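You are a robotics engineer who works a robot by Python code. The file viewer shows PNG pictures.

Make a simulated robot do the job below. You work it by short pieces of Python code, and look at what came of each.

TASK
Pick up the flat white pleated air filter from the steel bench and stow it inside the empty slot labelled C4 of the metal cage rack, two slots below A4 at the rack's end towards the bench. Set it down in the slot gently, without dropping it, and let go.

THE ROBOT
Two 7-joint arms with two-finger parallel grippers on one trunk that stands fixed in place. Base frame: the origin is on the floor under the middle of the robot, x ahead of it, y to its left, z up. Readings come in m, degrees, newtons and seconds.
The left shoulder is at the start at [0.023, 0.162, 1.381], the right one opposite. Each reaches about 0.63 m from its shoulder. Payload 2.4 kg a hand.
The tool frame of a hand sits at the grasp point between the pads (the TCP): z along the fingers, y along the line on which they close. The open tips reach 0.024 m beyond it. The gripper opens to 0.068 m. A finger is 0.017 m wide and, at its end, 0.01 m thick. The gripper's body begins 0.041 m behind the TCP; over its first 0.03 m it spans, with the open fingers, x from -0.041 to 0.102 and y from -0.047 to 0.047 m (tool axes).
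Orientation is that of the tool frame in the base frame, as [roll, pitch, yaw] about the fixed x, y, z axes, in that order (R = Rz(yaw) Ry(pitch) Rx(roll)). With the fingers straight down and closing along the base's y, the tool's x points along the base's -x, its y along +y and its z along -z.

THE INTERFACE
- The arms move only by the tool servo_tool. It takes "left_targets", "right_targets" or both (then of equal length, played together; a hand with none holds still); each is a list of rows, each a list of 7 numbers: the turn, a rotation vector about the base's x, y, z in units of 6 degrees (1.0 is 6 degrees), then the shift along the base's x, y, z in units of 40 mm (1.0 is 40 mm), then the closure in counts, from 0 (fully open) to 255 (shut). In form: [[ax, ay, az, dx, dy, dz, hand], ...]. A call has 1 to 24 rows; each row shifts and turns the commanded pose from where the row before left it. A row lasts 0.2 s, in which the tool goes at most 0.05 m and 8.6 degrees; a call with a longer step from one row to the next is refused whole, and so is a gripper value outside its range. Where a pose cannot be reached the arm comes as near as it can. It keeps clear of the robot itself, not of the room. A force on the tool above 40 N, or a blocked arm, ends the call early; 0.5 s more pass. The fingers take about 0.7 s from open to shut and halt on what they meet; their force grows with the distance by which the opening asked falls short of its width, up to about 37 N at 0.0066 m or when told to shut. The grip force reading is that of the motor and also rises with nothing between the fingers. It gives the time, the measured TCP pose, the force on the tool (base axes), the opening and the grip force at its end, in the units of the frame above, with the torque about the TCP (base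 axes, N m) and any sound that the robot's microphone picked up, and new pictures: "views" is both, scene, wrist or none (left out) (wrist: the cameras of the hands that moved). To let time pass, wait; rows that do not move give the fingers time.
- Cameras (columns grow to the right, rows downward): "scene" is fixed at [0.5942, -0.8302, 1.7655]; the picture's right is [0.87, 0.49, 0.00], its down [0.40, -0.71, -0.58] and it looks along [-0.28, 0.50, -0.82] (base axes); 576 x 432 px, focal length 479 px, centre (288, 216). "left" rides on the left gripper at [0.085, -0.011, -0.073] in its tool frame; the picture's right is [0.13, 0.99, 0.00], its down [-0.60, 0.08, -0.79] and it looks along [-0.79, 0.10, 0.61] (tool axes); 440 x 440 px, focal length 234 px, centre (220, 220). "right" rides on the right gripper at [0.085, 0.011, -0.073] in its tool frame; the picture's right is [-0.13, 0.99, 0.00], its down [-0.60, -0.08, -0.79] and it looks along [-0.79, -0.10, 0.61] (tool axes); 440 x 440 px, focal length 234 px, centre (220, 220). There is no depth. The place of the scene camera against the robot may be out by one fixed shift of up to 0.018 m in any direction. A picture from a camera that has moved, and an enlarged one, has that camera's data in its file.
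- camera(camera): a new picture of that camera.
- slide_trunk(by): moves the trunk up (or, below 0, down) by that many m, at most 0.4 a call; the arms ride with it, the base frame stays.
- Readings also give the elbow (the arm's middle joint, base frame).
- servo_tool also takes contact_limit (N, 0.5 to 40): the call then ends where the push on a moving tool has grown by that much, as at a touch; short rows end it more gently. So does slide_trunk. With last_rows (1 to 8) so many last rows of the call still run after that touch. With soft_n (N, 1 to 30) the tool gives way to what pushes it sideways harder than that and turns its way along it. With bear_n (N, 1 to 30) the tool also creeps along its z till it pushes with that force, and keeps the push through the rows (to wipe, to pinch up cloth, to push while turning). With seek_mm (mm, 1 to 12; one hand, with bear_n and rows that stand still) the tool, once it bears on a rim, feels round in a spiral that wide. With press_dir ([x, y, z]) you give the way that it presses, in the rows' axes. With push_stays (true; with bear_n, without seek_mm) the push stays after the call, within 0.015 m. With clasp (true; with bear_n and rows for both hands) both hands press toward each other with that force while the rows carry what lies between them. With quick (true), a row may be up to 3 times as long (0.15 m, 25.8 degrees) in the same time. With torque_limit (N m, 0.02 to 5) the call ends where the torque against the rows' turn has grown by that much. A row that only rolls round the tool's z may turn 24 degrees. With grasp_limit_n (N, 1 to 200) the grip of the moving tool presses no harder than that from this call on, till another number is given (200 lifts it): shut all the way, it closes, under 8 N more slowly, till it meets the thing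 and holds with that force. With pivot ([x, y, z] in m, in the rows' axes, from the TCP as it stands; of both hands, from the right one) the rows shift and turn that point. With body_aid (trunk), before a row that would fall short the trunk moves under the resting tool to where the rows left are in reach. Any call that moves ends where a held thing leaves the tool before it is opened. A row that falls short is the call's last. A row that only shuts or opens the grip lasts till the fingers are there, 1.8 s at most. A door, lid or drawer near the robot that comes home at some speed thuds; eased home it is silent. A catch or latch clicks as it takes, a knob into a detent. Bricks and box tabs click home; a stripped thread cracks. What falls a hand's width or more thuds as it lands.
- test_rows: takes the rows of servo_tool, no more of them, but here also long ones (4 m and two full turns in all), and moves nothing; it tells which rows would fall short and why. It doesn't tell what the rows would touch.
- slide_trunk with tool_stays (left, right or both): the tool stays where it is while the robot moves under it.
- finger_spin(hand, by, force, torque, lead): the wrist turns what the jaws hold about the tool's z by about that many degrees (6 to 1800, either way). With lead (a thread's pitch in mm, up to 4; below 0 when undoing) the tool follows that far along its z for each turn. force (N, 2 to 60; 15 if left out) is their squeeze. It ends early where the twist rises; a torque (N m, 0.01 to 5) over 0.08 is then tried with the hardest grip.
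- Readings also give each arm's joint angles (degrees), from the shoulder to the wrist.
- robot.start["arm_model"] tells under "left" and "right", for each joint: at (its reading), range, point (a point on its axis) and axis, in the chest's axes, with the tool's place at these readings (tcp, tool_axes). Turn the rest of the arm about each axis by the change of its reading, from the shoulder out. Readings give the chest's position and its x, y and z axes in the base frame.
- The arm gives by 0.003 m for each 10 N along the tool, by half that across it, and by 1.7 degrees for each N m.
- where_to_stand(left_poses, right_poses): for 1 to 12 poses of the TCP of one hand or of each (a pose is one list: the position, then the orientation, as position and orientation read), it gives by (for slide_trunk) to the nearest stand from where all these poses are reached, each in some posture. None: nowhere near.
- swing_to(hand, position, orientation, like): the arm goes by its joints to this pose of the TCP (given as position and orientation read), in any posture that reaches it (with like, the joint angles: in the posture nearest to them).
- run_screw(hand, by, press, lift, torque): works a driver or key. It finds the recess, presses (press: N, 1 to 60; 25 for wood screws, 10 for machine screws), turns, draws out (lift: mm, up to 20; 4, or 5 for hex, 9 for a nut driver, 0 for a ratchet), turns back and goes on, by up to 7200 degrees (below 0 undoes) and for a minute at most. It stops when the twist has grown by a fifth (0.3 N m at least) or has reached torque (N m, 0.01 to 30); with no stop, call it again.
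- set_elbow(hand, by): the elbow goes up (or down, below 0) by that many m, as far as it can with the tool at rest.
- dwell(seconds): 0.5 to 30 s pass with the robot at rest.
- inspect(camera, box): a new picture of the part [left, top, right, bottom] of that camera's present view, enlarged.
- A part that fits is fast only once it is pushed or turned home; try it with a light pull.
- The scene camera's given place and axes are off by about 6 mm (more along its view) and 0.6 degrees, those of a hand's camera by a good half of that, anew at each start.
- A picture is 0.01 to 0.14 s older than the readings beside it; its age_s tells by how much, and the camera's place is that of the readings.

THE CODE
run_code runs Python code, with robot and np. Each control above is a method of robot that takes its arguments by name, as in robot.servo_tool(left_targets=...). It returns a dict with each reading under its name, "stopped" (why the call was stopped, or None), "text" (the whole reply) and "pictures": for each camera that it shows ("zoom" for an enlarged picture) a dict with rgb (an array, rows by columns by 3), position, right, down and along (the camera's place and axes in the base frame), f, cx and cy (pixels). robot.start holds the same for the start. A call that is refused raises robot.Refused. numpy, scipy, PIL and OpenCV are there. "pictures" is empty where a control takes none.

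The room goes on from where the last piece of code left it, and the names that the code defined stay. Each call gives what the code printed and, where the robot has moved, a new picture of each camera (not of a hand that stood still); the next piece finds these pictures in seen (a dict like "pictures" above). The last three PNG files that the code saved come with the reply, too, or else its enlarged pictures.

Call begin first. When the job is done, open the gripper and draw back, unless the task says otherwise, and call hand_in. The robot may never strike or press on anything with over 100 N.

Request:
begin()

```text
The code runs in /workdir/runs/start0.
t: 0.0
left_position: [0.206, 0.1144, 1.0637]
left_orientation: [179.9, -0.1, 179.9]
left_contact_force: [0.2, -0.3, -0.4]
left_torque: [0.04, 0.01, 0.03]
left_finger_gap: 0.068
left_grip_force: 0.1
left_joint angles: [4.1, 31.4, -36.2, 131.2, 29.1, -111.4, 50.9]
left_elbow: [0.0552, 0.2715, 1.1698]
right_position: [0.402, -0.1692, 1.2505]
right_orientation: [179.9, -0.1, 179.8]
right_contact_force: [0.0, -0.3, -0.2]
right_torque: [-0.02, -0.01, 0.01]
right_finger_gap: 0.068
right_grip_force: 0.0
right_joint angles: [88.0, 40.7, -77.3, 84.4, -93.2, 100.6, -136.8]
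right_elbow: [0.2234, -0.2999, 1.3776]
trunk travel left (down, up): [-0.594, 0.255]
chest position: [0.0076, -0.0003, 1.3819]
chest axes: [[0.9999, -0.0002, -0.0154], [0.0002, 1.0, 0.0003], [0.0154, -0.0003, 0.9999]]
at 0 s; pictures: scene, right, left
```

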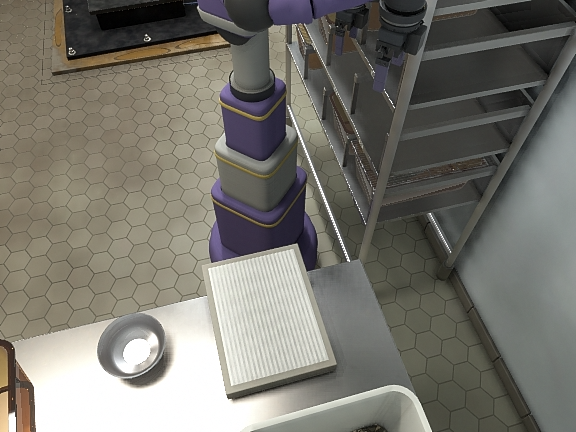

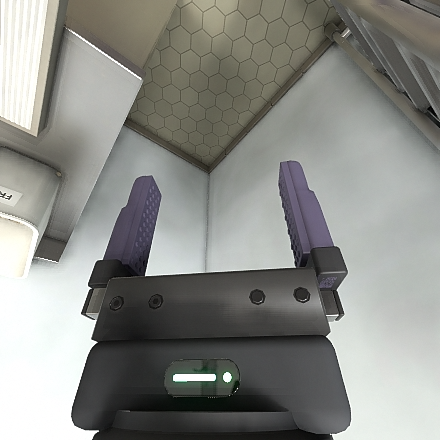

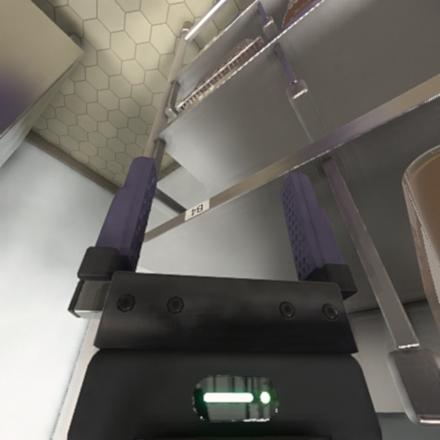

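```python
import numpy as np, cv2
from PIL import Image
from scipy.spatial.transform import Rotation as Rot
S=robot.start
print(S.keys())
print(S['arm_model'])
for k,p in S['pictures'].items():
    print(k,{a:b for a,b in p.items() if a!='rgb'})
def save(p,name,s=2):
    im=Image.fromarray(np.asarray(p['rgb']).astype(np.uint8))
    im=im.resize((int(im.width*s),int(im.height*s)),Image.LANCZOS); im.save(name)
z=robot.inspect(camera='scene',box=[270,0,576,300])
z2=robot.inspect(camera='scene',box=[170,220,400,420])
```

```text
dict_keys(['stopped', 'text', 't', 'left_position', 'left_orientation', 'left_contact_force', 'left_torque', 'left_finger_gap', 'left_grip_force', 'left_joint angles', 'left_elbow', 'right_position', 'right_orientation', 'right_contact_force', 'right_torque', 'right_finger_gap', 'right_grip_force', 'right_joint angles', 'right_elbow', 'trunk travel left (down, up)', 'chest position', 'chest axes', 'pictures', 'arm_model'])
{'left': {'at': [4.05, 31.4, -36.21, 131.19, 29.11, -111.36, 50.87], 'range': [[-66.0, 170.0], [-23.0, 147.0], [-147.0, 147.0], [2.0, 144.0], [-164.0, 164.0], [-115.0, 115.0], [-172.0, 172.0]], 'point': [[0.0149, 0.1016, 0.0003], [0.0149, 0.1627, 0.0002], [0.0194, 0.2001, -0.0609], [0.0517, 0.274, -0.2099], [0.1083, 0.2246, -0.2044], [0.1955, 0.1161, -0.1481], [0.1965, 0.1161, -0.2031]], 'axis': [[0.0, -1.0, 0.0003], [0.9972, 0.0, 0.0744], [-0.0635, -0.5207, 0.8514], [-0.5579, -0.6888, -0.4629], [-0.5809, 0.7225, -0.375], [-0.7758, -0.6309, -0.0137], [-0.018, 0.0004, 0.9998]], 'slides': [False, False, False, False, False, False, False], 'tcp': [0.1985, 0.116, -0.3141], 'tool_axes': [[-0.9998, 0.0003, -0.018], [0.0003, 1.0, -0.0004], [0.018, -0.0004, -0.9998]]}, 'right': {'at': [88.03, 40.69, -77.29, 84.37, -93.22, 100.63, -136.81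], 'range': [[-66.0, 170.0], [-23.0, 147.0], [-147.0, 147.0], [2.0, 144.0], [-164.0, 164.0], [-115.0, 115.0], [-172.0, 172.0]], 'point': [[0.0149, -0.1006, 0.0003], [0.0149, -0.1618, 0.0003], [0.0692, -0.2086, -0.0013], [0.213, -0.2983, 0.0001], [0.2815, -0.2697, 0.0129], [0.3887, -0.1688, 0.0425], [0.3897, -0.1688, -0.0125]], 'axis': [[0.0, -1.0, 0.0003], [-0.0306, -0.0003, -0.9995], [0.7579, -0.652, -0.023], [-0.1135, -0.1665, 0.9795], [0.7137, 0.6722, 0.197], [-0.6837, 0.7296, -0.0126], [0.018, -0.0005, -0.9998]], 'slides': [False, False, False, False, False, False, False], 'tcp': [0.3917, -0.1689, -0.1235], 'tool_axes': [[-0.9998, 0.0007, -0.018], [0.0007, 1.0, -0.0004], [0.018, -0.0005, -0.9998]]}}
scene {'position': array([ 0.5942, -0.8302,  1.7655]), 'right': array([0.871 , 0.4912, 0.    ]), 'down': array([ 0.4017, -0.7123, -0.5756]), 'along': array([-0.2827,  0.5014, -0.8177]), 'f': 479.0, 'cx': 288.0, 'cy': 216.0, 'age_s': 0.077}
right {'position': array([ 0.3174, -0.1593,  1.3237]), 'right': array([1.296e-01, 9.916e-01, 4.000e-04]), 'down': array([ 0.6043, -0.0793,  0.7928]), 'along': array([ 0.7861, -0.1026, -0.6095]), 'f': 233.7, 'cx': 220.0, 'cy': 220.0, 'age_s': 0.047}
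left {'position': array([0.1206, 0.1033, 1.1377]), 'right': array([-1.283e-01,  9.918e-01,  1.000e-04]), 'down': array([0.6055, 0.0782, 0.792 ]), 'along': array([ 0.7855,  0.1016, -0.6105]), 'f': 233.7, 'cx': 220.0, 'cy': 220.0, 'age_s': 0.027}
at 0 s; pictures: 002_zoom.png, 003_zoom.png
```

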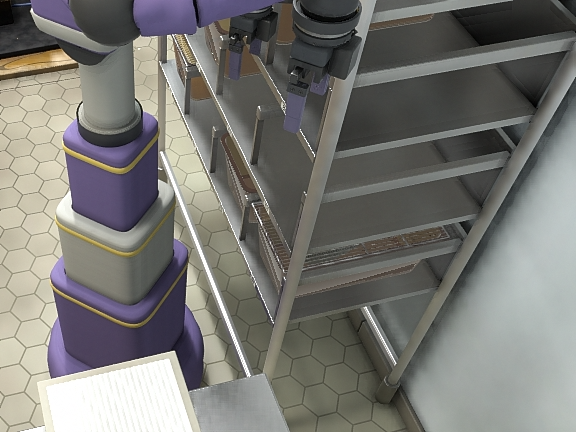

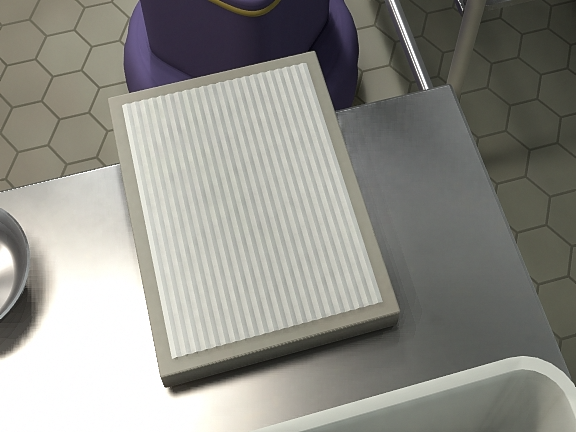

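```python
def ray(p,u,v):
    d=np.array(p['along'])+np.array(p['right'])*(u-p['cx'])/p['f']+np.array(p['down'])*(v-p['cy'])/p['f']
    return np.array(p['position']),d/np.linalg.norm(d)
def onplane(p,u,v,val,ax=2):
    o,d=ray(p,u,v); t=(val-o[ax])/d[ax]; return o+t*d
def proj(p,X):
    r=np.array(X)-np.array(p['position']); z=r@np.array(p['along'])
    return np.array([p['cx']+p['f']*(r@np.array(p['right']))/z,p['cy']+p['f']*(r@np.array(p['down']))/z])
def tri(obs):
    A=np.zeros((3,3));b=np.zeros(3)
    for p,u,v in obs:
        o,d=ray(p,u,v);M=np.eye(3)-np.outer(d,d);A+=M;b+=M@o
    X=np.linalg.solve(A,b)
    return X,[np.round(proj(p,X)-[u,v],1) for p,u,v in obs]
np.set_printoptions(precision=4,suppress=True)
P0=S['pictures']
sc=P0['scene']
print('bench corner',tri([(sc,360,261),(P0['right'],142,72)]))
print('bench corner',tri([(sc,360,261),(P0['left'],83,53)]))
for z in (0.8,0.85,0.9,0.95):
    print(z,[onplane(sc,u,v,z) for u,v in [(360,261),(15,340),(203,264),(297,243),(336,363),(228,393)]])
print('rack foot',onplane(sc,443,277,0))
save(P0['right'],'r.png');save(P0['left'],'l.png');save(sc,'s.png')
```

```text
bench corner (array([ 0.4708, -0.3125,  0.8712]), [array([-3.4,  0. ]), array([3., 4.])])
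bench corner (array([ 0.3871, -0.1463,  0.5458]), [array([-18.8,   0.1]), array([16.2, 26.9])])
0.8 [array([ 0.4679, -0.2672,  0.8   ]), array([-0.0801, -0.7932,  0.8   ]), array([ 0.1563, -0.452 ,  0.8   ]), array([ 0.3174, -0.2959,  0.8   ]), array([ 0.5242, -0.5078,  0.8   ]), array([ 0.3662, -0.6647,  0.8   ])]
0.85 [array([ 0.4744, -0.2964,  0.85  ]), array([-0.0452, -0.7951,  0.85  ]), array([ 0.179 , -0.4716,  0.85  ]), array([ 0.3318, -0.3236,  0.85  ]), array([ 0.5278, -0.5245,  0.85  ]), array([ 0.378 , -0.6732,  0.85  ])]
0.9 [array([ 0.481 , -0.3255,  0.9   ]), array([-0.0102, -0.797 ,  0.9   ]), array([ 0.2017, -0.4912,  0.9   ]), array([ 0.3461, -0.3512,  0.9   ]), array([ 0.5314, -0.5412,  0.9   ]), array([ 0.3898, -0.6818,  0.9   ])]
0.95 [array([ 0.4875, -0.3547,  0.95  ]), array([ 0.0247, -0.7989,  0.95  ]), array([ 0.2243, -0.5108,  0.95  ]), array([ 0.3604, -0.3789,  0.95  ]), array([ 0.535 , -0.5579,  0.95  ]), array([ 0.4016, -0.6904,  0.95  ])]
rack foot [0.6939 0.2985 0.    ]
at 0 s; pictures: r.png, l.png, s.png
```

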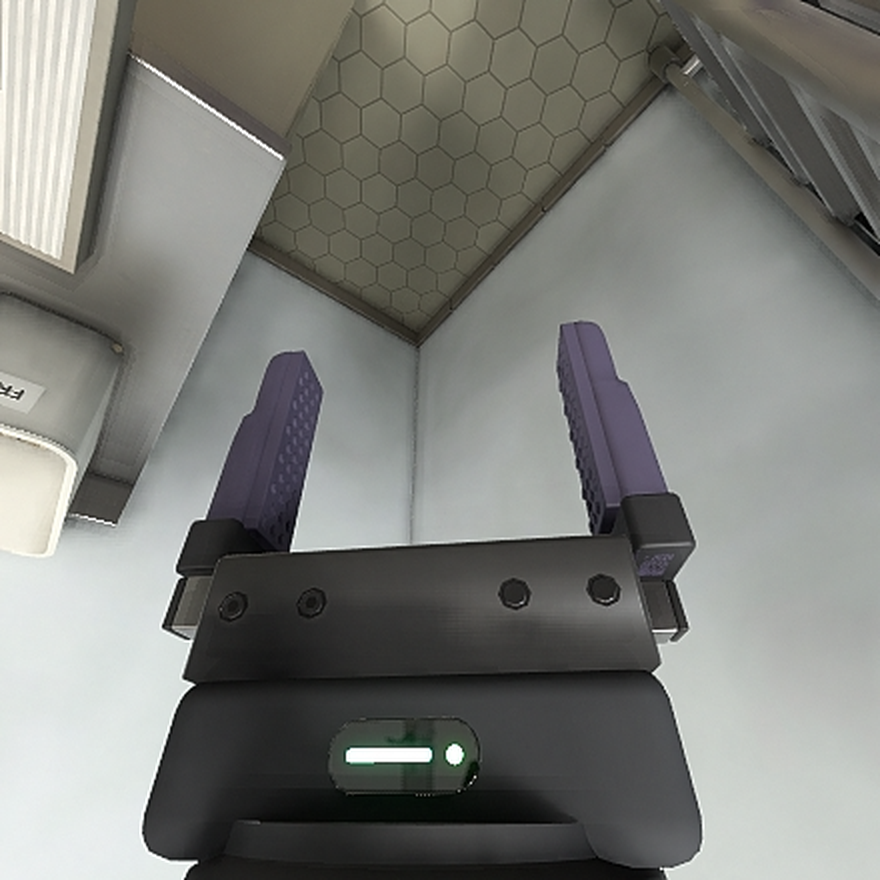

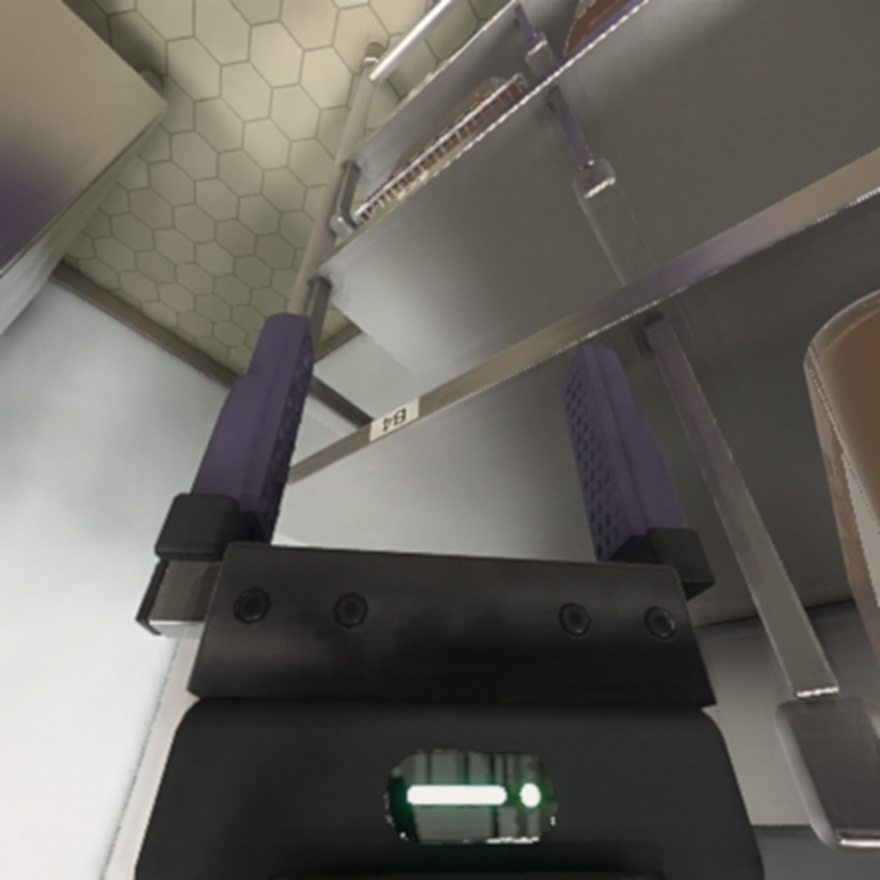

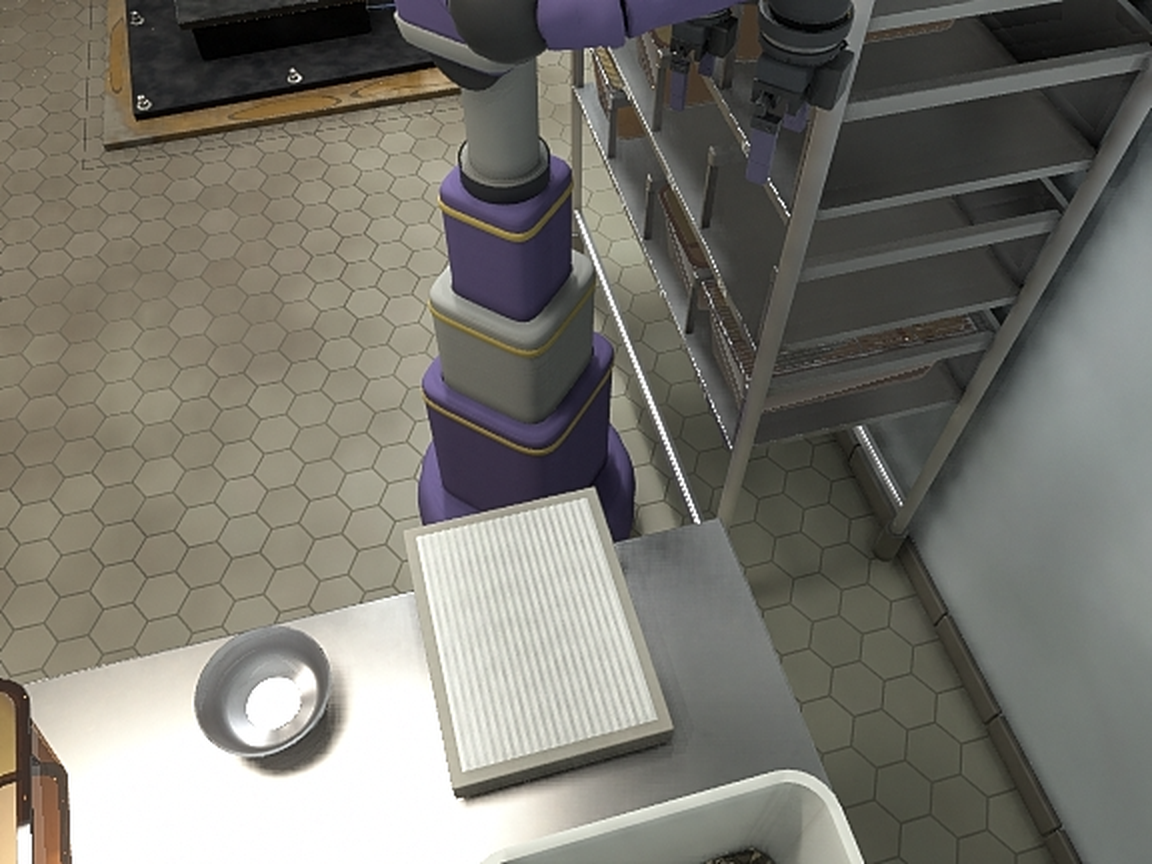

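```python
L0=P0['left'];R0=P0['right']
def vline(obs):
    A=[];b=[]
    for p,u,v in obs:
        o,d=ray(p,u,v); n=np.array([-d[1],d[0]]);n/=np.linalg.norm(n);A.append(n);b.append(n@o[:2])
    return np.linalg.lstsq(np.array(A),np.array(b),rcond=None)[0]
print('front post',vline([(sc,365,250),(sc,395,140),(sc,430,10),(L0,183,40),(L0,160,120)]))
print('foot L',onplane(L0,186,25,0))
print('shelf corner low',tri([(sc,366,223),(L0,174,80)]))
print('far post',[onplane(sc,289,120,0)])
for u,v in [(140,243),(197,209),(440,80)]:
    print([onplane(L0,u,v,z) for z in (0.95,1.0,1.05)])
z=robot.inspect(camera='left',box=[110,0,330,220])
z=robot.inspect(camera='scene',box=[280,0,440,120])
z=robot.inspect(camera='scene',box=[300,110,460,230])
```

```text
front post [0.4187 0.0028]
foot L [0.3881 0.0067 0.    ]
shelf corner low (array([0.3842, 0.0271, 0.5167]), [array([-2.5,  0.5]), array([1.8, 3.4])])
far post [array([-0.3142,  0.7916,  0.    ])]
[array([0.4339, 0.0222, 0.95  ]), array([0.3505, 0.0438, 1.    ]), array([0.267 , 0.0654, 1.05  ])]
[array([0.3436, 0.1034, 0.95  ]), array([0.2842, 0.1034, 1.    ]), array([0.2248, 0.1033, 1.05  ])]
[array([0.1728, 0.2743, 0.95  ]), array([0.1589, 0.2288, 1.    ]), array([0.145 , 0.1832, 1.05  ])]
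at 0 s; pictures: 004_zoom.png, 005_zoom.png, 006_zoom.png
```

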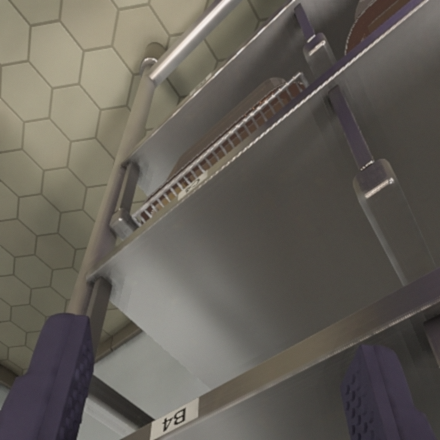

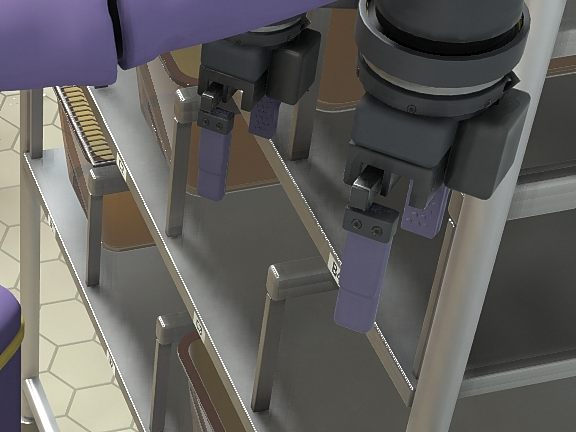

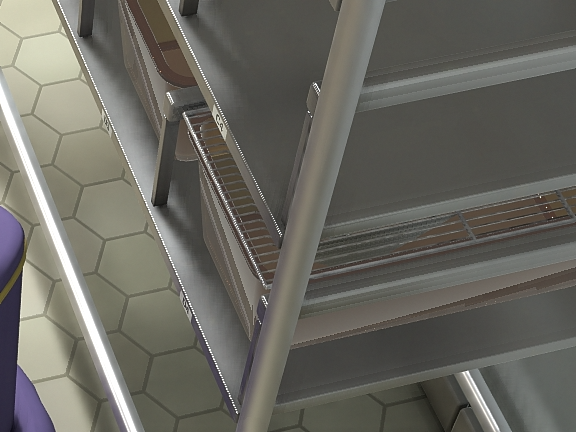

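```python
st=dict(S)
def upd(r):
    for k,v in r.items():
        if k not in('pictures','text'): st[k]=v
    return r
def pose(h):
    return np.array(st[h+'_position'],float),Rot.from_euler('xyz',st[h+'_orientation'],degrees=True)
grip={'left':0,'right':0}
def mkrows(p0,R0_,p1,R1,g,step=0.03,ang=6.0,n=None):
    dp=np.array(p1)-p0; rv=(R1*R0_.inv()).as_rotvec(degrees=True)
    if n is None: n=max(1,int(np.ceil(max(np.linalg.norm(dp)/step,np.linalg.norm(rv)/ang))))
    return [[*(rv/n/6),*(dp/n/0.04),g] for _ in range(n)]
def rows_to(h,wps,g=None,**k):
    p,R=pose(h); rows=[]
    if g is None:g=grip[h]
    for p1,R1 in wps:
        if R1 is None:R1=R
        rows+=mkrows(p,R,p1,R1,g,**k); p=np.array(p1,float);R=R1
    return [[float(x) for x in r] for r in rows]
def brief(r,h):
    print('t',r.get('t'),'stopped',r.get('stopped'),'| pos',r[h+'_position'],'ori',r[h+'_orientation'],'F',r[h+'_contact_force'],'T',r.get(h+'_torque'),'gap',r[h+'_finger_gap'],'gf',r[h+'_grip_force'],'elbow',r[h+'_elbow'],'q',r[h+'_joint angles'],'chest',r.get('chest position'))
def go(h,wps,g=None,step=0.03,ang=6.0,views='both',**kw):
    rows=rows_to(h,wps,g,step=step,ang=ang)
    if g is not None: grip[h]=g
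    for i in range(0,len(rows),24):
        last=i+24>=len(rows)
        a={h+'_targets':rows[i:i+24]}
        if last and views: a['views']=views
        r=upd(robot.servo_tool(**a,**kw))
        if r['stopped']: print(r['text']); break
    brief(r,h); return r
def test(h,wps):
    rows=rows_to(h,wps,step=0.2,ang=40)
    r=robot.test_rows(**{h+'_targets':rows}); print(r['text']); return r
def down(yaw,tilt=0):
    # fingers down; camera looks toward azimuth yaw; tilt>0 swings fingers toward that azimuth
    return Rot.from_euler('z',yaw,degrees=True)*Rot.from_euler('y',-tilt,degrees=True)*Rot.from_euler('xyz',[180,0,180],degrees=True)
test('right',[([0.36,-0.17,1.2],down(70))])
test('right',[([0.33,-0.12,1.0],down(70))])
test('right',[([0.3,-0.35,1.15],down(-45))])
print([onplane(sc,253,82,z) for z in (0.7,0.8,0.9,1.0)])
```

```text
right hand would fall short: row 2 (row 2: joint 7 at its end (1 is at the shoulder); short by 0.027 m and 30.0 degrees; another posture of the arm reaches the last pose; with body_aid the robot looks for a place from which the rows are in reach)
right hand would fall short: row 2 (row 2: joint 7 at its end (1 is at the shoulder); short by 0.063 m and 17.0 degrees; another posture of the arm reaches the last pose; with body_aid the robot looks for a place from which the rows are in reach)
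every row is in reach
[array([-0.1501,  0.2484,  0.7   ]), array([-0.0802,  0.1472,  0.8   ]), array([-0.0104,  0.046 ,  0.9   ]), array([ 0.0595, -0.0553,  1.    ])]
at 0 s; pictures: scene
```

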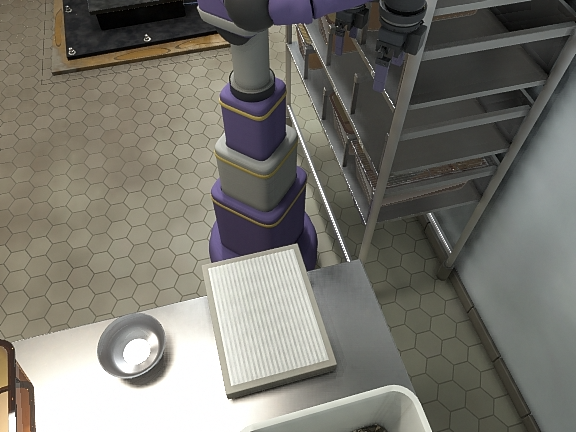

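```python
shots={}
r=go('right',[([0.27,-0.36,1.15],down(-45,-10))])
shots['r1']=r['pictures']['right']
save(shots['r1'],'r1.png')
```

```text
t 2.9 stopped None | pos [0.27, -0.3616, 1.1506] ori [-179.7, -9.9, 135.1] F [-0.2, 1.0, 0.6] T [0.01, 0.01, 0.02] gap 0.068 gf 0.0 elbow [0.072, -0.3978, 1.368] q [66.7, 84.2, -79.1, 95.7, -85.6, 83.0, -124.9] chest [0.0065, -0.0012, 1.381]
at 3 s; pictures: scene, right, r1.png
```

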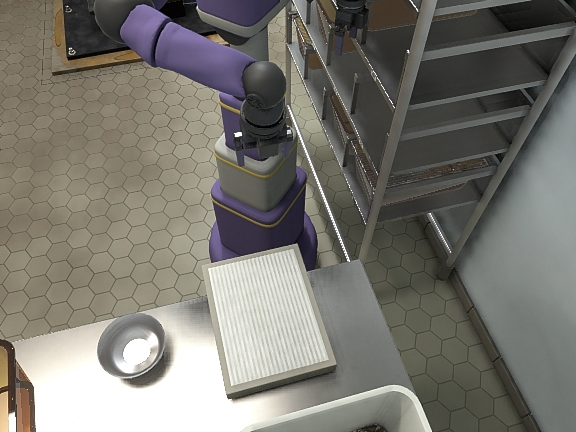

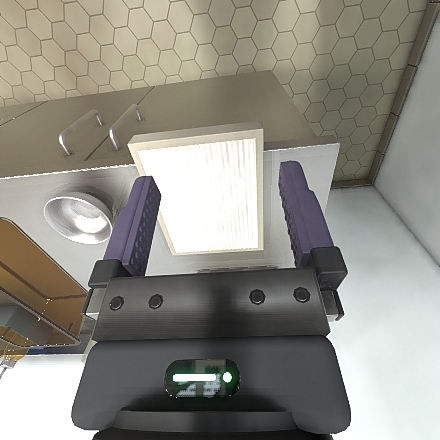

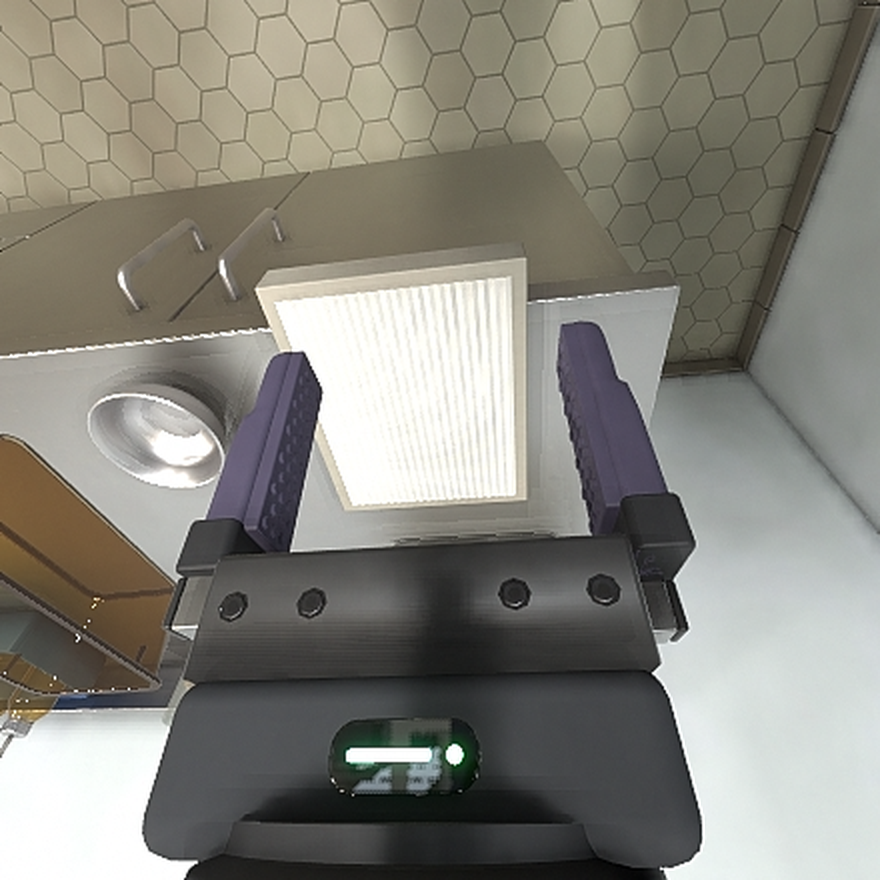

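```python
zr=robot.inspect(camera='right',box=[115,110,275,270]); shots['r1z']=zr['pictures']['zoom']
zs=robot.inspect(camera='scene',box=[170,230,400,402.5]); shots['s1z']=zs['pictures']['zoom']
print({a:b for a,b in shots['r1z'].items() if a!='rgb'},shots['r1z']['rgb'].shape)
print({a:b for a,b in shots['s1z'].items() if a!='rgb'},shots['s1z']['rgb'].shape)
save(shots['r1z'],'a.png');save(shots['s1z'],'b.png')
```

```text
{'position': array([ 0.2267, -0.3038,  1.2364]), 'right': array([ 0.7877,  0.6155, -0.0257]), 'down': array([ 0.4669, -0.5692,  0.6767]), 'along': array([ 0.402 , -0.545 , -0.7358]), 'f': 642.6, 'cx': 288.8, 'cy': 302.5, 'age_s': 0.039} (440, 440, 3)
{'position': array([ 0.5942, -0.8302,  1.7655]), 'right': array([0.871 , 0.4912, 0.    ]), 'down': array([ 0.4017, -0.7123, -0.5756]), 'along': array([-0.2827,  0.5014, -0.8177]), 'f': 1199.6, 'cx': 295.5, 'cy': -35.1, 'age_s': 0.102} (432, 576, 3)
at 3 s; pictures: a.png, b.png
```

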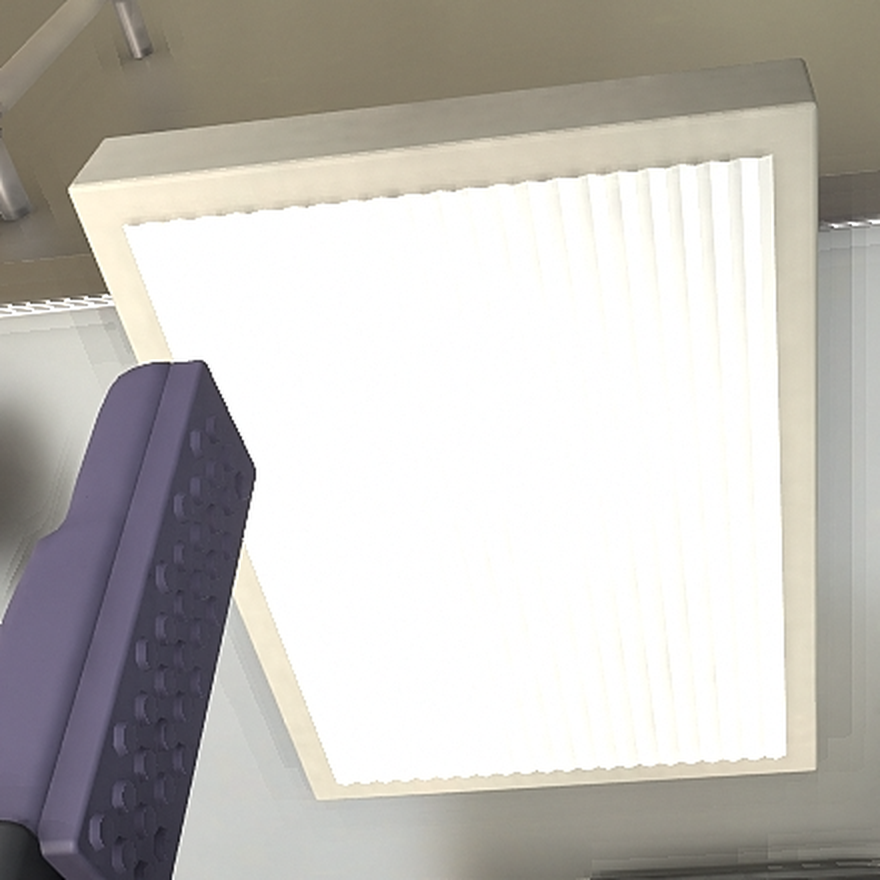

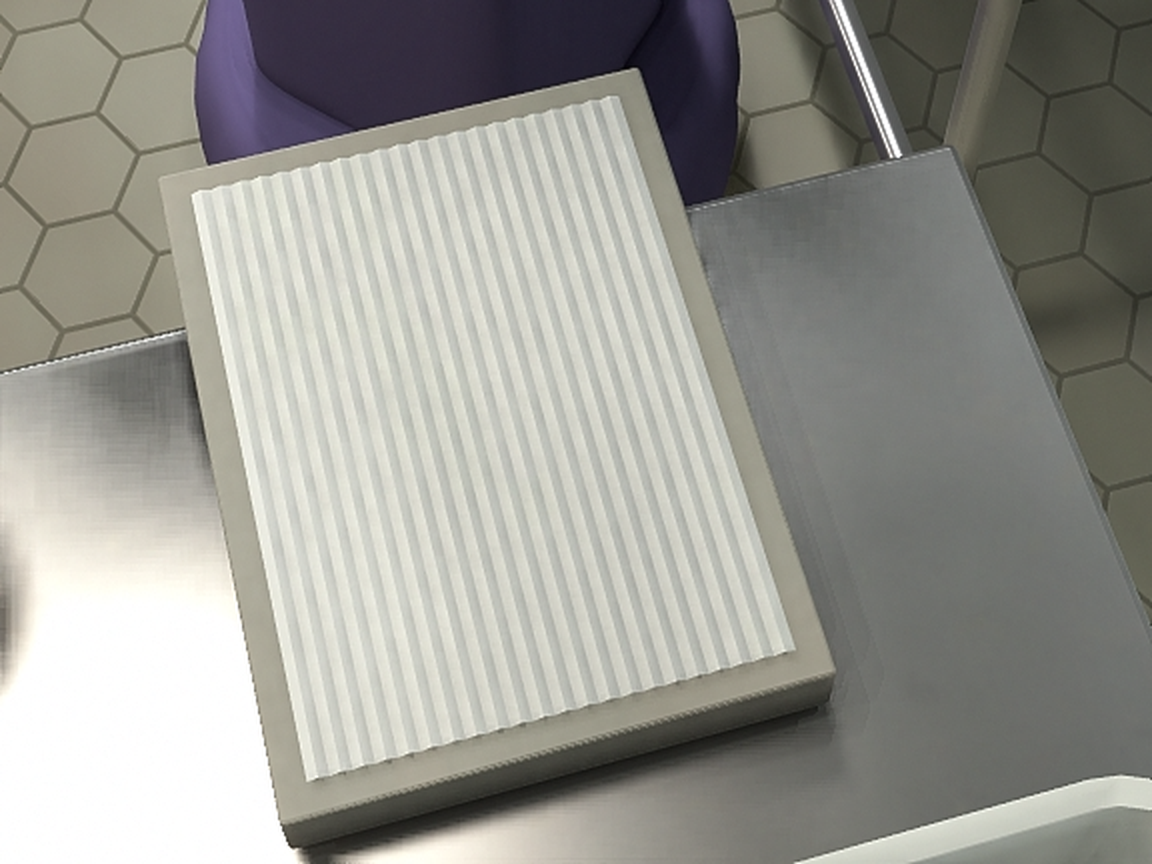

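```python
A=shots['r1z'];B=shots['s1z']
prs={'nl':((68,189),(159,178)),'nr':((817,101),(639,68)),'fr':((817,770),(836,672)),'fl':((317,799),(281,825))}
for k,(a,b) in prs.items():
    print(k,tri([(A,a[0]/2,a[1]/2),(B,b[0]/2,b[1]/2)]))
print('bench corner',tri([(shots['r1'],340,143.5),(B,951/2,147/2)]))
print('bench corner rr',tri([(shots['r1'],340,143.5),(R0,142,78)]))
r=go('right',[([0.27,-0.30,1.0],down(-45,-10))])
shots['r2']=r['pictures']['right']
save(shots['r2'],'r2.png')
```

```text
nl (array([ 0.2085, -0.5043,  0.9212]), [array([5.4, 0.8]), array([-3. , -0.9])])
nr (array([ 0.3481, -0.3657,  0.9166]), [array([13.2,  0.3]), array([-7.4,  1.8])])
fr (array([ 0.5315, -0.5501,  0.9134]), [array([6.1, 0.6]), array([-6.1,  1.7])])
fl (array([ 0.3893, -0.6895,  0.9142]), [array([3.7, 0.1]), array([-4.1, -0.2])])
bench corner (array([ 0.473 , -0.3151,  0.8782]), [array([ 4.4, -0.2]), array([-6.3,  3.5])])
bench corner rr (array([ 0.4739, -0.3199,  0.8692]), [array([ 0., -0.]), array([-0.1,  0. ])])
t 4.6 stopped None | pos [0.2687, -0.2969, 0.9995] ori [179.9, -10.2, 135.4] F [0.5, -0.1, 0.6] T [0.04, -0.01, 0.02] gap 0.068 gf 0.0 elbow [0.1202, -0.3651, 1.3041] q [52.2, 65.2, -91.7, 85.4, -94.2, 56.4, -116.2] chest [0.0079, -0.0022, 1.379]
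at 5 s; pictures: scene, right, r2.png
```

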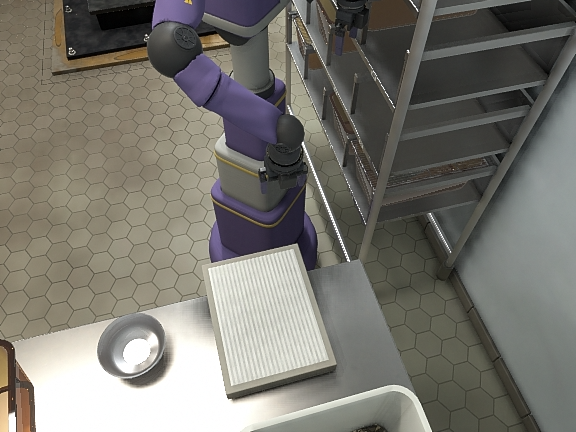

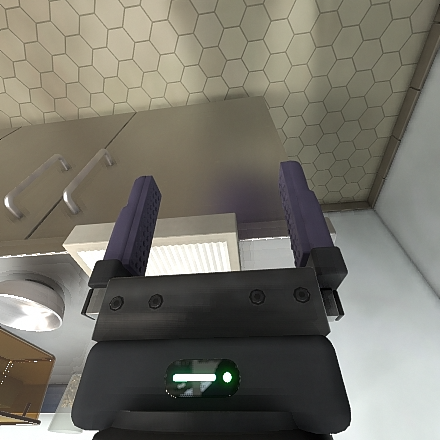

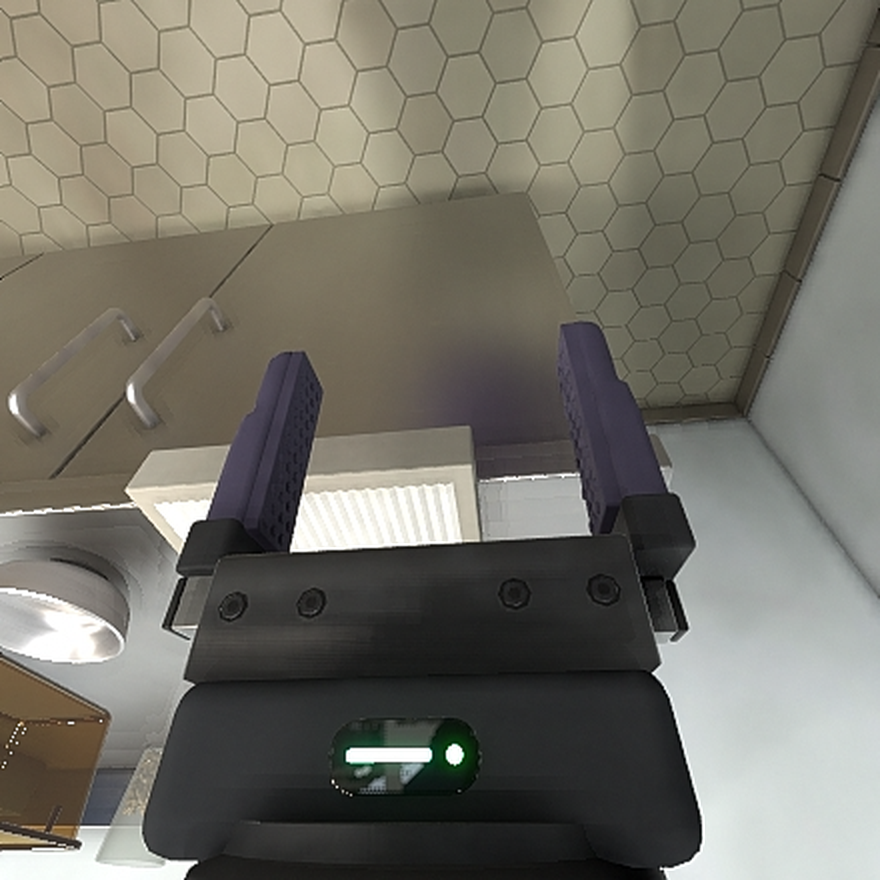

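```python
C=shots['r2']
print('nl top',tri([(A,34,94.5),(C,62.5,245.5)]))
print('nr top',tri([(A,408.5,50.5),(C,237.5,231)]))
print('nl bot',tri([(A,52.5,69.5),(C,75.5,225.5)]))
print('nr bot',tri([(A,401.5,29),(C,235.5,213)]))
print('bench corner',tri([(shots['r1'],340,143.5),(R0,142,78),(C,336,232.5)]))
AM=S['arm_model']
def fk(h,q,chest=None,cax=None,full=False):
    m=AM[h]
    if chest is None: chest=np.array(st['chest position'])
    if cax is None: cax=np.array(st['chest axes'])
    Rm=np.array(cax).T; t=np.array(chest,float); pts=[];axs=[]
    for i in range(7):
        p=np.array(m['point'][i]);a=np.array(m['axis'][i]);a=a/np.linalg.norm(a)
        pts.append(Rm@p+t);axs.append(Rm@a)
        Ri=Rot.from_rotvec(a*np.radians(q[i]-m['at'][i])).as_matrix()
        t=t+Rm@(p-Ri@p);Rm=Rm@Ri
    P=Rm@np.array(m['tcp'])+t; T=Rm@np.array(m['tool_axes']).T
    return (P,T,np.array(pts),np.array(axs)) if full else (P,T)
for h in('left','right'):
    P,T,pts,axs=fk(h,st[h+'_joint angles'],full=True)
    print(h,P,st[h+'_position'],Rot.from_matrix(T).as_euler('xyz',degrees=True));print(pts)
print(st['chest axes'])
```

```text
nl top (array([ 0.2054, -0.5117,  0.9117]), [array([-0.2, -0.2]), array([0.2, 0.1])])
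nr top (array([ 0.3466, -0.3712,  0.9079]), [array([1.1, 0.3]), array([-0.5, -0.1])])
nl bot (array([ 0.2052, -0.5113,  0.8795]), [array([-0.9, -0.6]), array([0.5, 0.2])])
nr bot (array([ 0.3455, -0.3714,  0.879 ]), [array([0.4, 0.1]), array([-0.2, -0. ])])
bench corner (array([ 0.4736, -0.3201,  0.8699]), [array([-0.1,  0.1]), array([-0.3,  0. ]), array([ 0.4, -0.3])])
left [0.2026 0.1142 1.0628] [0.2056, 0.1144, 1.0633] [179.9458   0.1342 179.9716]
[[0.0228 0.0994 1.3792]
 [0.0228 0.1605 1.3791]
 [0.0267 0.1979 1.318 ]
 [0.0574 0.2717 1.1686]
 [0.1142 0.2224 1.1735]
 [0.2022 0.1141 1.2289]
 [0.2024 0.1142 1.1739]]
right [ 0.2648 -0.2978  0.9981] [0.2687, -0.2969, 0.9995] [179.7988  -9.9578 135.3607]
[[ 0.0228 -0.1028  1.379 ]
 [ 0.0228 -0.164   1.3789]
 [ 0.0463 -0.2291  1.3603]
 [ 0.1195 -0.37    1.301 ]
 [ 0.1773 -0.3702  1.2526]
 [ 0.2849 -0.3183  1.1616]
 [ 0.2783 -0.3115  1.1074]]
[[0.9999, 0.0, -0.0149], [0.0, 1.0, 0.001], [0.0149, -0.001, 0.9999]]
at 5 s; pictures: none, as the robot has not moved
```

```python
def ab(a,b,z,th=45.0):
    c,s=np.cos(np.radians(th)),np.sin(np.radians(th)); return np.array([a*c-b*s,a*s+b*c,z])
def toab(P,th=45.0):
    c,s=np.cos(np.radians(th)),np.sin(np.radians(th)); P=np.array(P); return np.stack([P[...,0]*c+P[...,1]*s,-P[...,0]*s+P[...,1]*c,P[...,2]],-1)
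for wp in ([(ab(0.16,-0.16,1.05),down(45,0))],[(ab(0.16,-0.16,1.05),down(45,0)),(ab(0.16,-0.16,0.92),down(45,0))],[(ab(0.18,-0.16,1.05),down(45,25))]):
    test('left',wp)
```

```text
every row is in reach
every row is in reach
every row is in reach
at 5 s; pictures: scene
```

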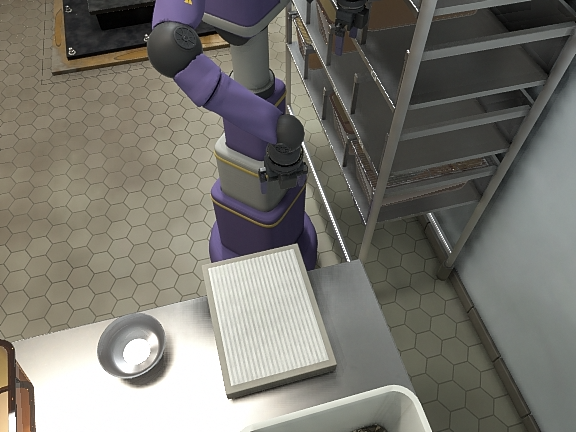

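```python
for yaw in (35,45,55,70):
    print(yaw);test('right',[([0.24,-0.22,1.0],down(0,-5)),([0.22,-0.18,0.98],down(yaw,0))])
for yaw in (45,55,70):
    print(yaw);test('right',[([0.24,-0.22,1.0],down(0,-5)),([0.22,-0.18,0.98],down(yaw,20))])
```

```text
35
every row is in reach
45
every row is in reach
55
every row is in reach
70
every row is in reach
45
every row is in reach
55
every row is in reach
70
every row is in reach
at 5 s; pictures: scene
```

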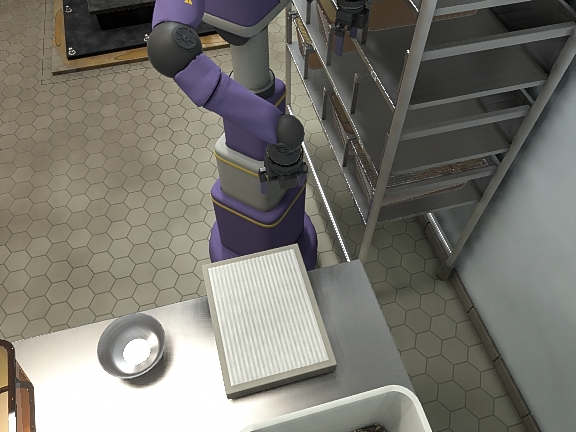

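```python
r=go('right',[([0.24,-0.22,1.0],down(0,-5)),([0.22,-0.18,0.98],down(70,20))])
shots['r3']=r['pictures']['right']
def saver(p,name,s=2):
    im=Image.fromarray(np.asarray(p['rgb']).astype(np.uint8))
    im=im.resize((int(im.width*s),int(im.height*s)),Image.LANCZOS); im.save(name)
save(shots['r3'],'r3.png')
```

```text
t 9.4 stopped None | pos [0.2202, -0.1828, 0.9828] ori [179.7, 20.0, -110.6] F [-0.9, 0.7, -0.6] T [0.0, -0.02, 0.01] gap 0.068 gf 0.1 elbow [0.1418, -0.3591, 1.3136] q [66.9, 60.5, -128.9, 109.5, -137.0, 22.8, -173.4] chest [0.0072, -0.0009, 1.3821]
at 9 s; pictures: scene, right, r3.png
```

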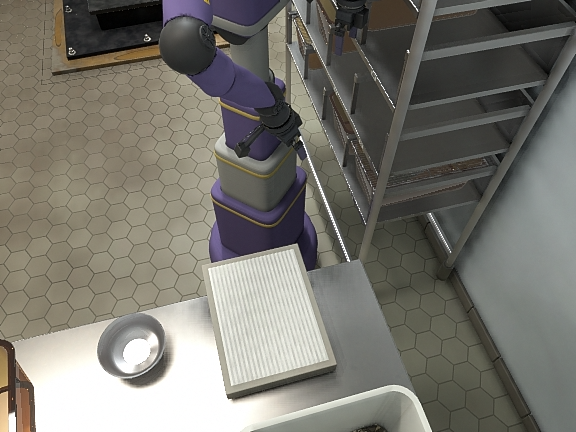

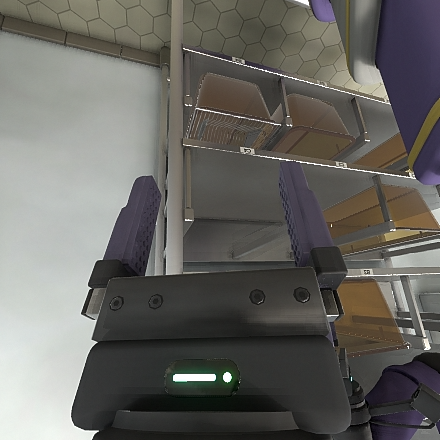

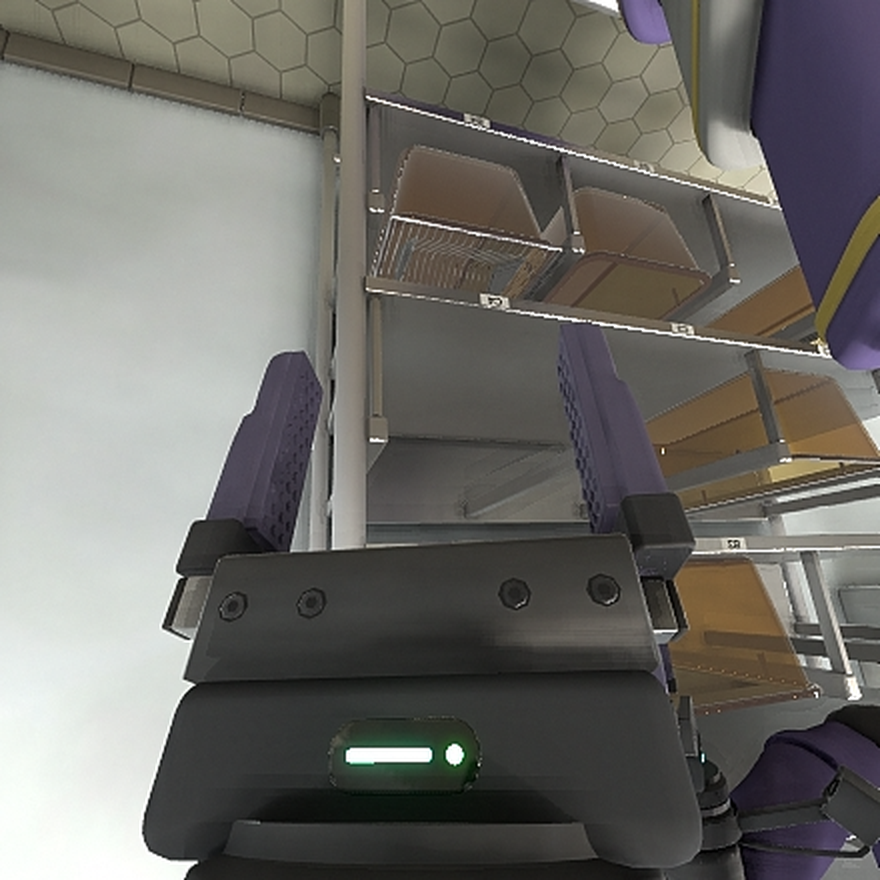

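```python
z=robot.inspect(camera='right',box=[160,100,320,260]); shots['r3z']=z['pictures']['zoom']
save(shots['r3z'],'a.png')
r=go('right',[([0.23,-0.10,0.93],down(60,35))])
shots['r4']=r['pictures']['right']
save(shots['r4'],'r4.png')
```

```text
t 10.8 stopped None | pos [0.2302, -0.0984, 0.9264] ori [-180.0, 34.8, -119.5] F [-0.1, 0.8, 0.5] T [-0.04, 0.0, -0.03] gap 0.068 gf 0.1 elbow [0.1131, -0.3178, 1.2223] q [31.6, 46.9, -96.5, 92.6, -165.3, 15.6, -152.1] chest [0.0067, -0.0004, 1.3824]
at 11 s; pictures: scene, right, a.png, r4.png
```

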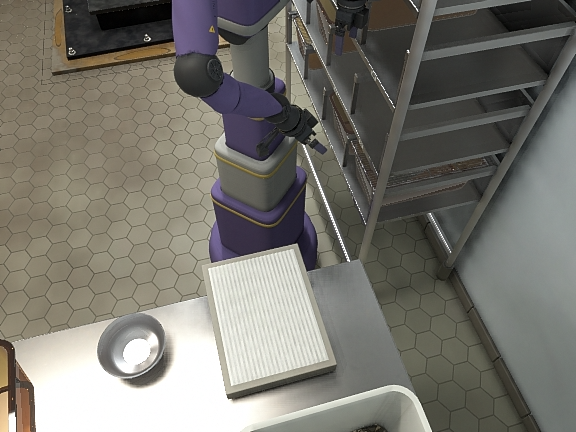

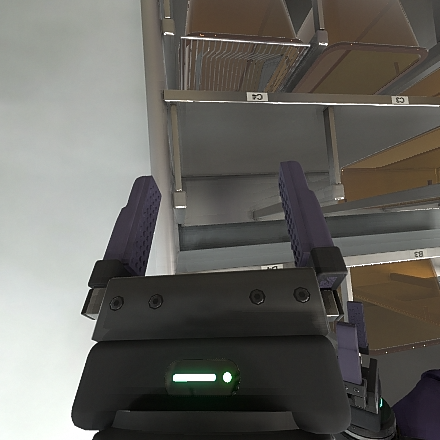

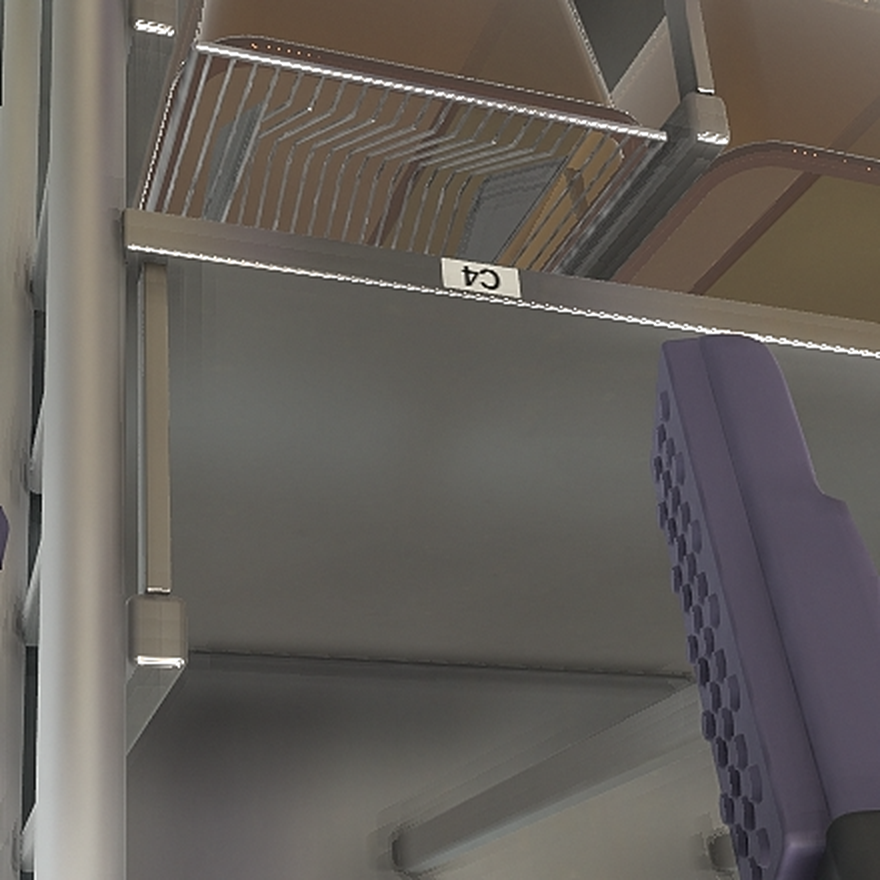

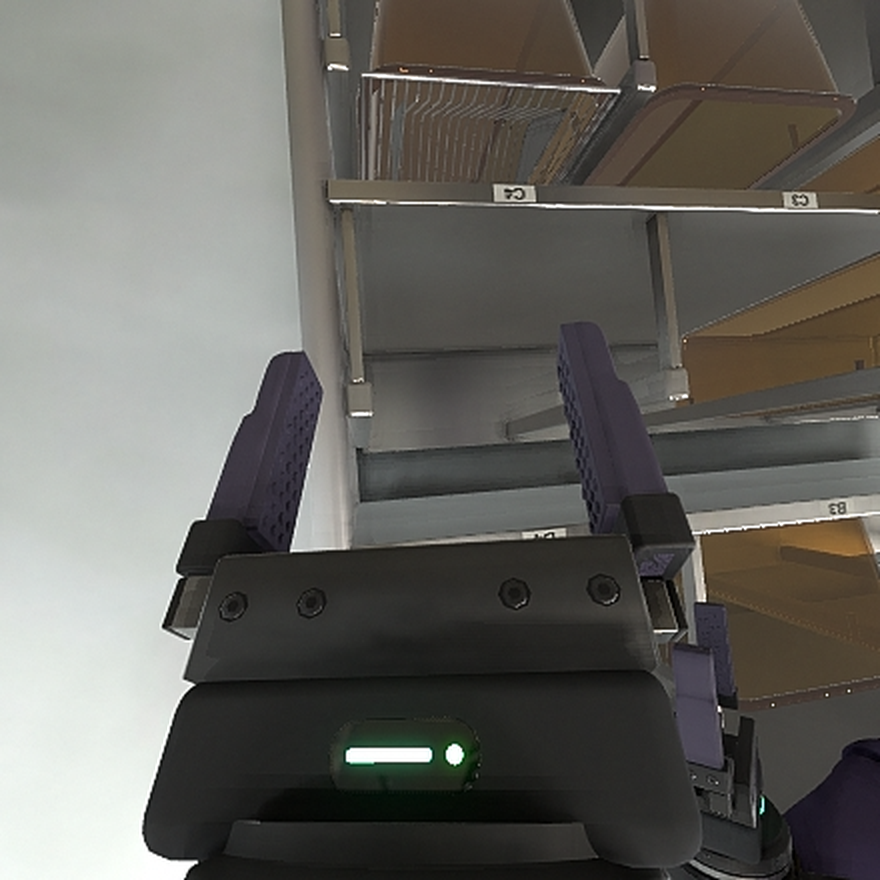

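```python
z=robot.inspect(camera='right',box=[150,60,370,280]); shots['r4z']=z['pictures']['zoom']
save(shots['r4z'],'a.png',2.5)
D=shots['r3'];E=shots['r4'];Dz=shots['r3z']
def T(name,obs):
    X,e=tri(obs);print(name,X,'ab',toab(X),e);return X
T('C4 label',[(Dz,481/2,278/2),(E,515/2,193/2)])
T('C3 label',[(D,682/2,329/2),(E,800/2,200/2)])
T('B3 label',[(D,734/2,545/2),(E,838/2,508/2)])
T('B4 label',[(L0,197,209),(E,545/2,536/2)])
T('shelf corner top',[(Dz,127/2,246/2),(E,330/2,200/2)])
T('rail top right',[(Dz,160/2,662/2),(E,361/2,414/2)])
T('D rail left',[(Dz,712/2,138/2),(E,646/2,88/2)])
T('D rail right',[(Dz,154/2,27/2),(E,339/2,66/2)])
```

```text
C4 label [0.3027 0.1178 0.7464] ab [ 0.2973 -0.1307  0.7464] [array([-0.1, -0.2]), array([0. , 0.1])]
C3 label [0.1343 0.271  0.754 ] ab [0.2866 0.0967 0.754 ] [array([ 0.6, -0.2]), array([-1. ,  0.4])]
B3 label [0.1325 0.2731 0.9945] ab [0.2868 0.0995 0.9945] [array([ 0.6, -0.1]), array([-0.9,  0. ])]
B4 label [0.2953 0.1032 0.9912] ab [ 0.2818 -0.1359  0.9912] [array([-0.3,  0.5]), array([ 0.2, -0.3])]
shelf corner top [0.3918 0.0209 0.7579] ab [ 0.2918 -0.2623  0.7579] [array([-0.5, -1. ]), array([0.3, 0.5])]
rail top right [0.3867 0.0309 0.9016] ab [ 0.2953 -0.2516  0.9016] [array([-0.2, -0.2]), array([0.1, 0.1])]
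D rail left [0.2261 0.2239 0.6414] ab [ 0.3182 -0.0016  0.6414] [array([ 0., -0.]), array([-0.,  0.])]
D rail right [0.3919 0.0377 0.6534] ab [ 0.3037 -0.2504  0.6534] [array([-0.3, -1.3]), array([0.2, 0.7])]
at 11 s; pictures: a.png
```

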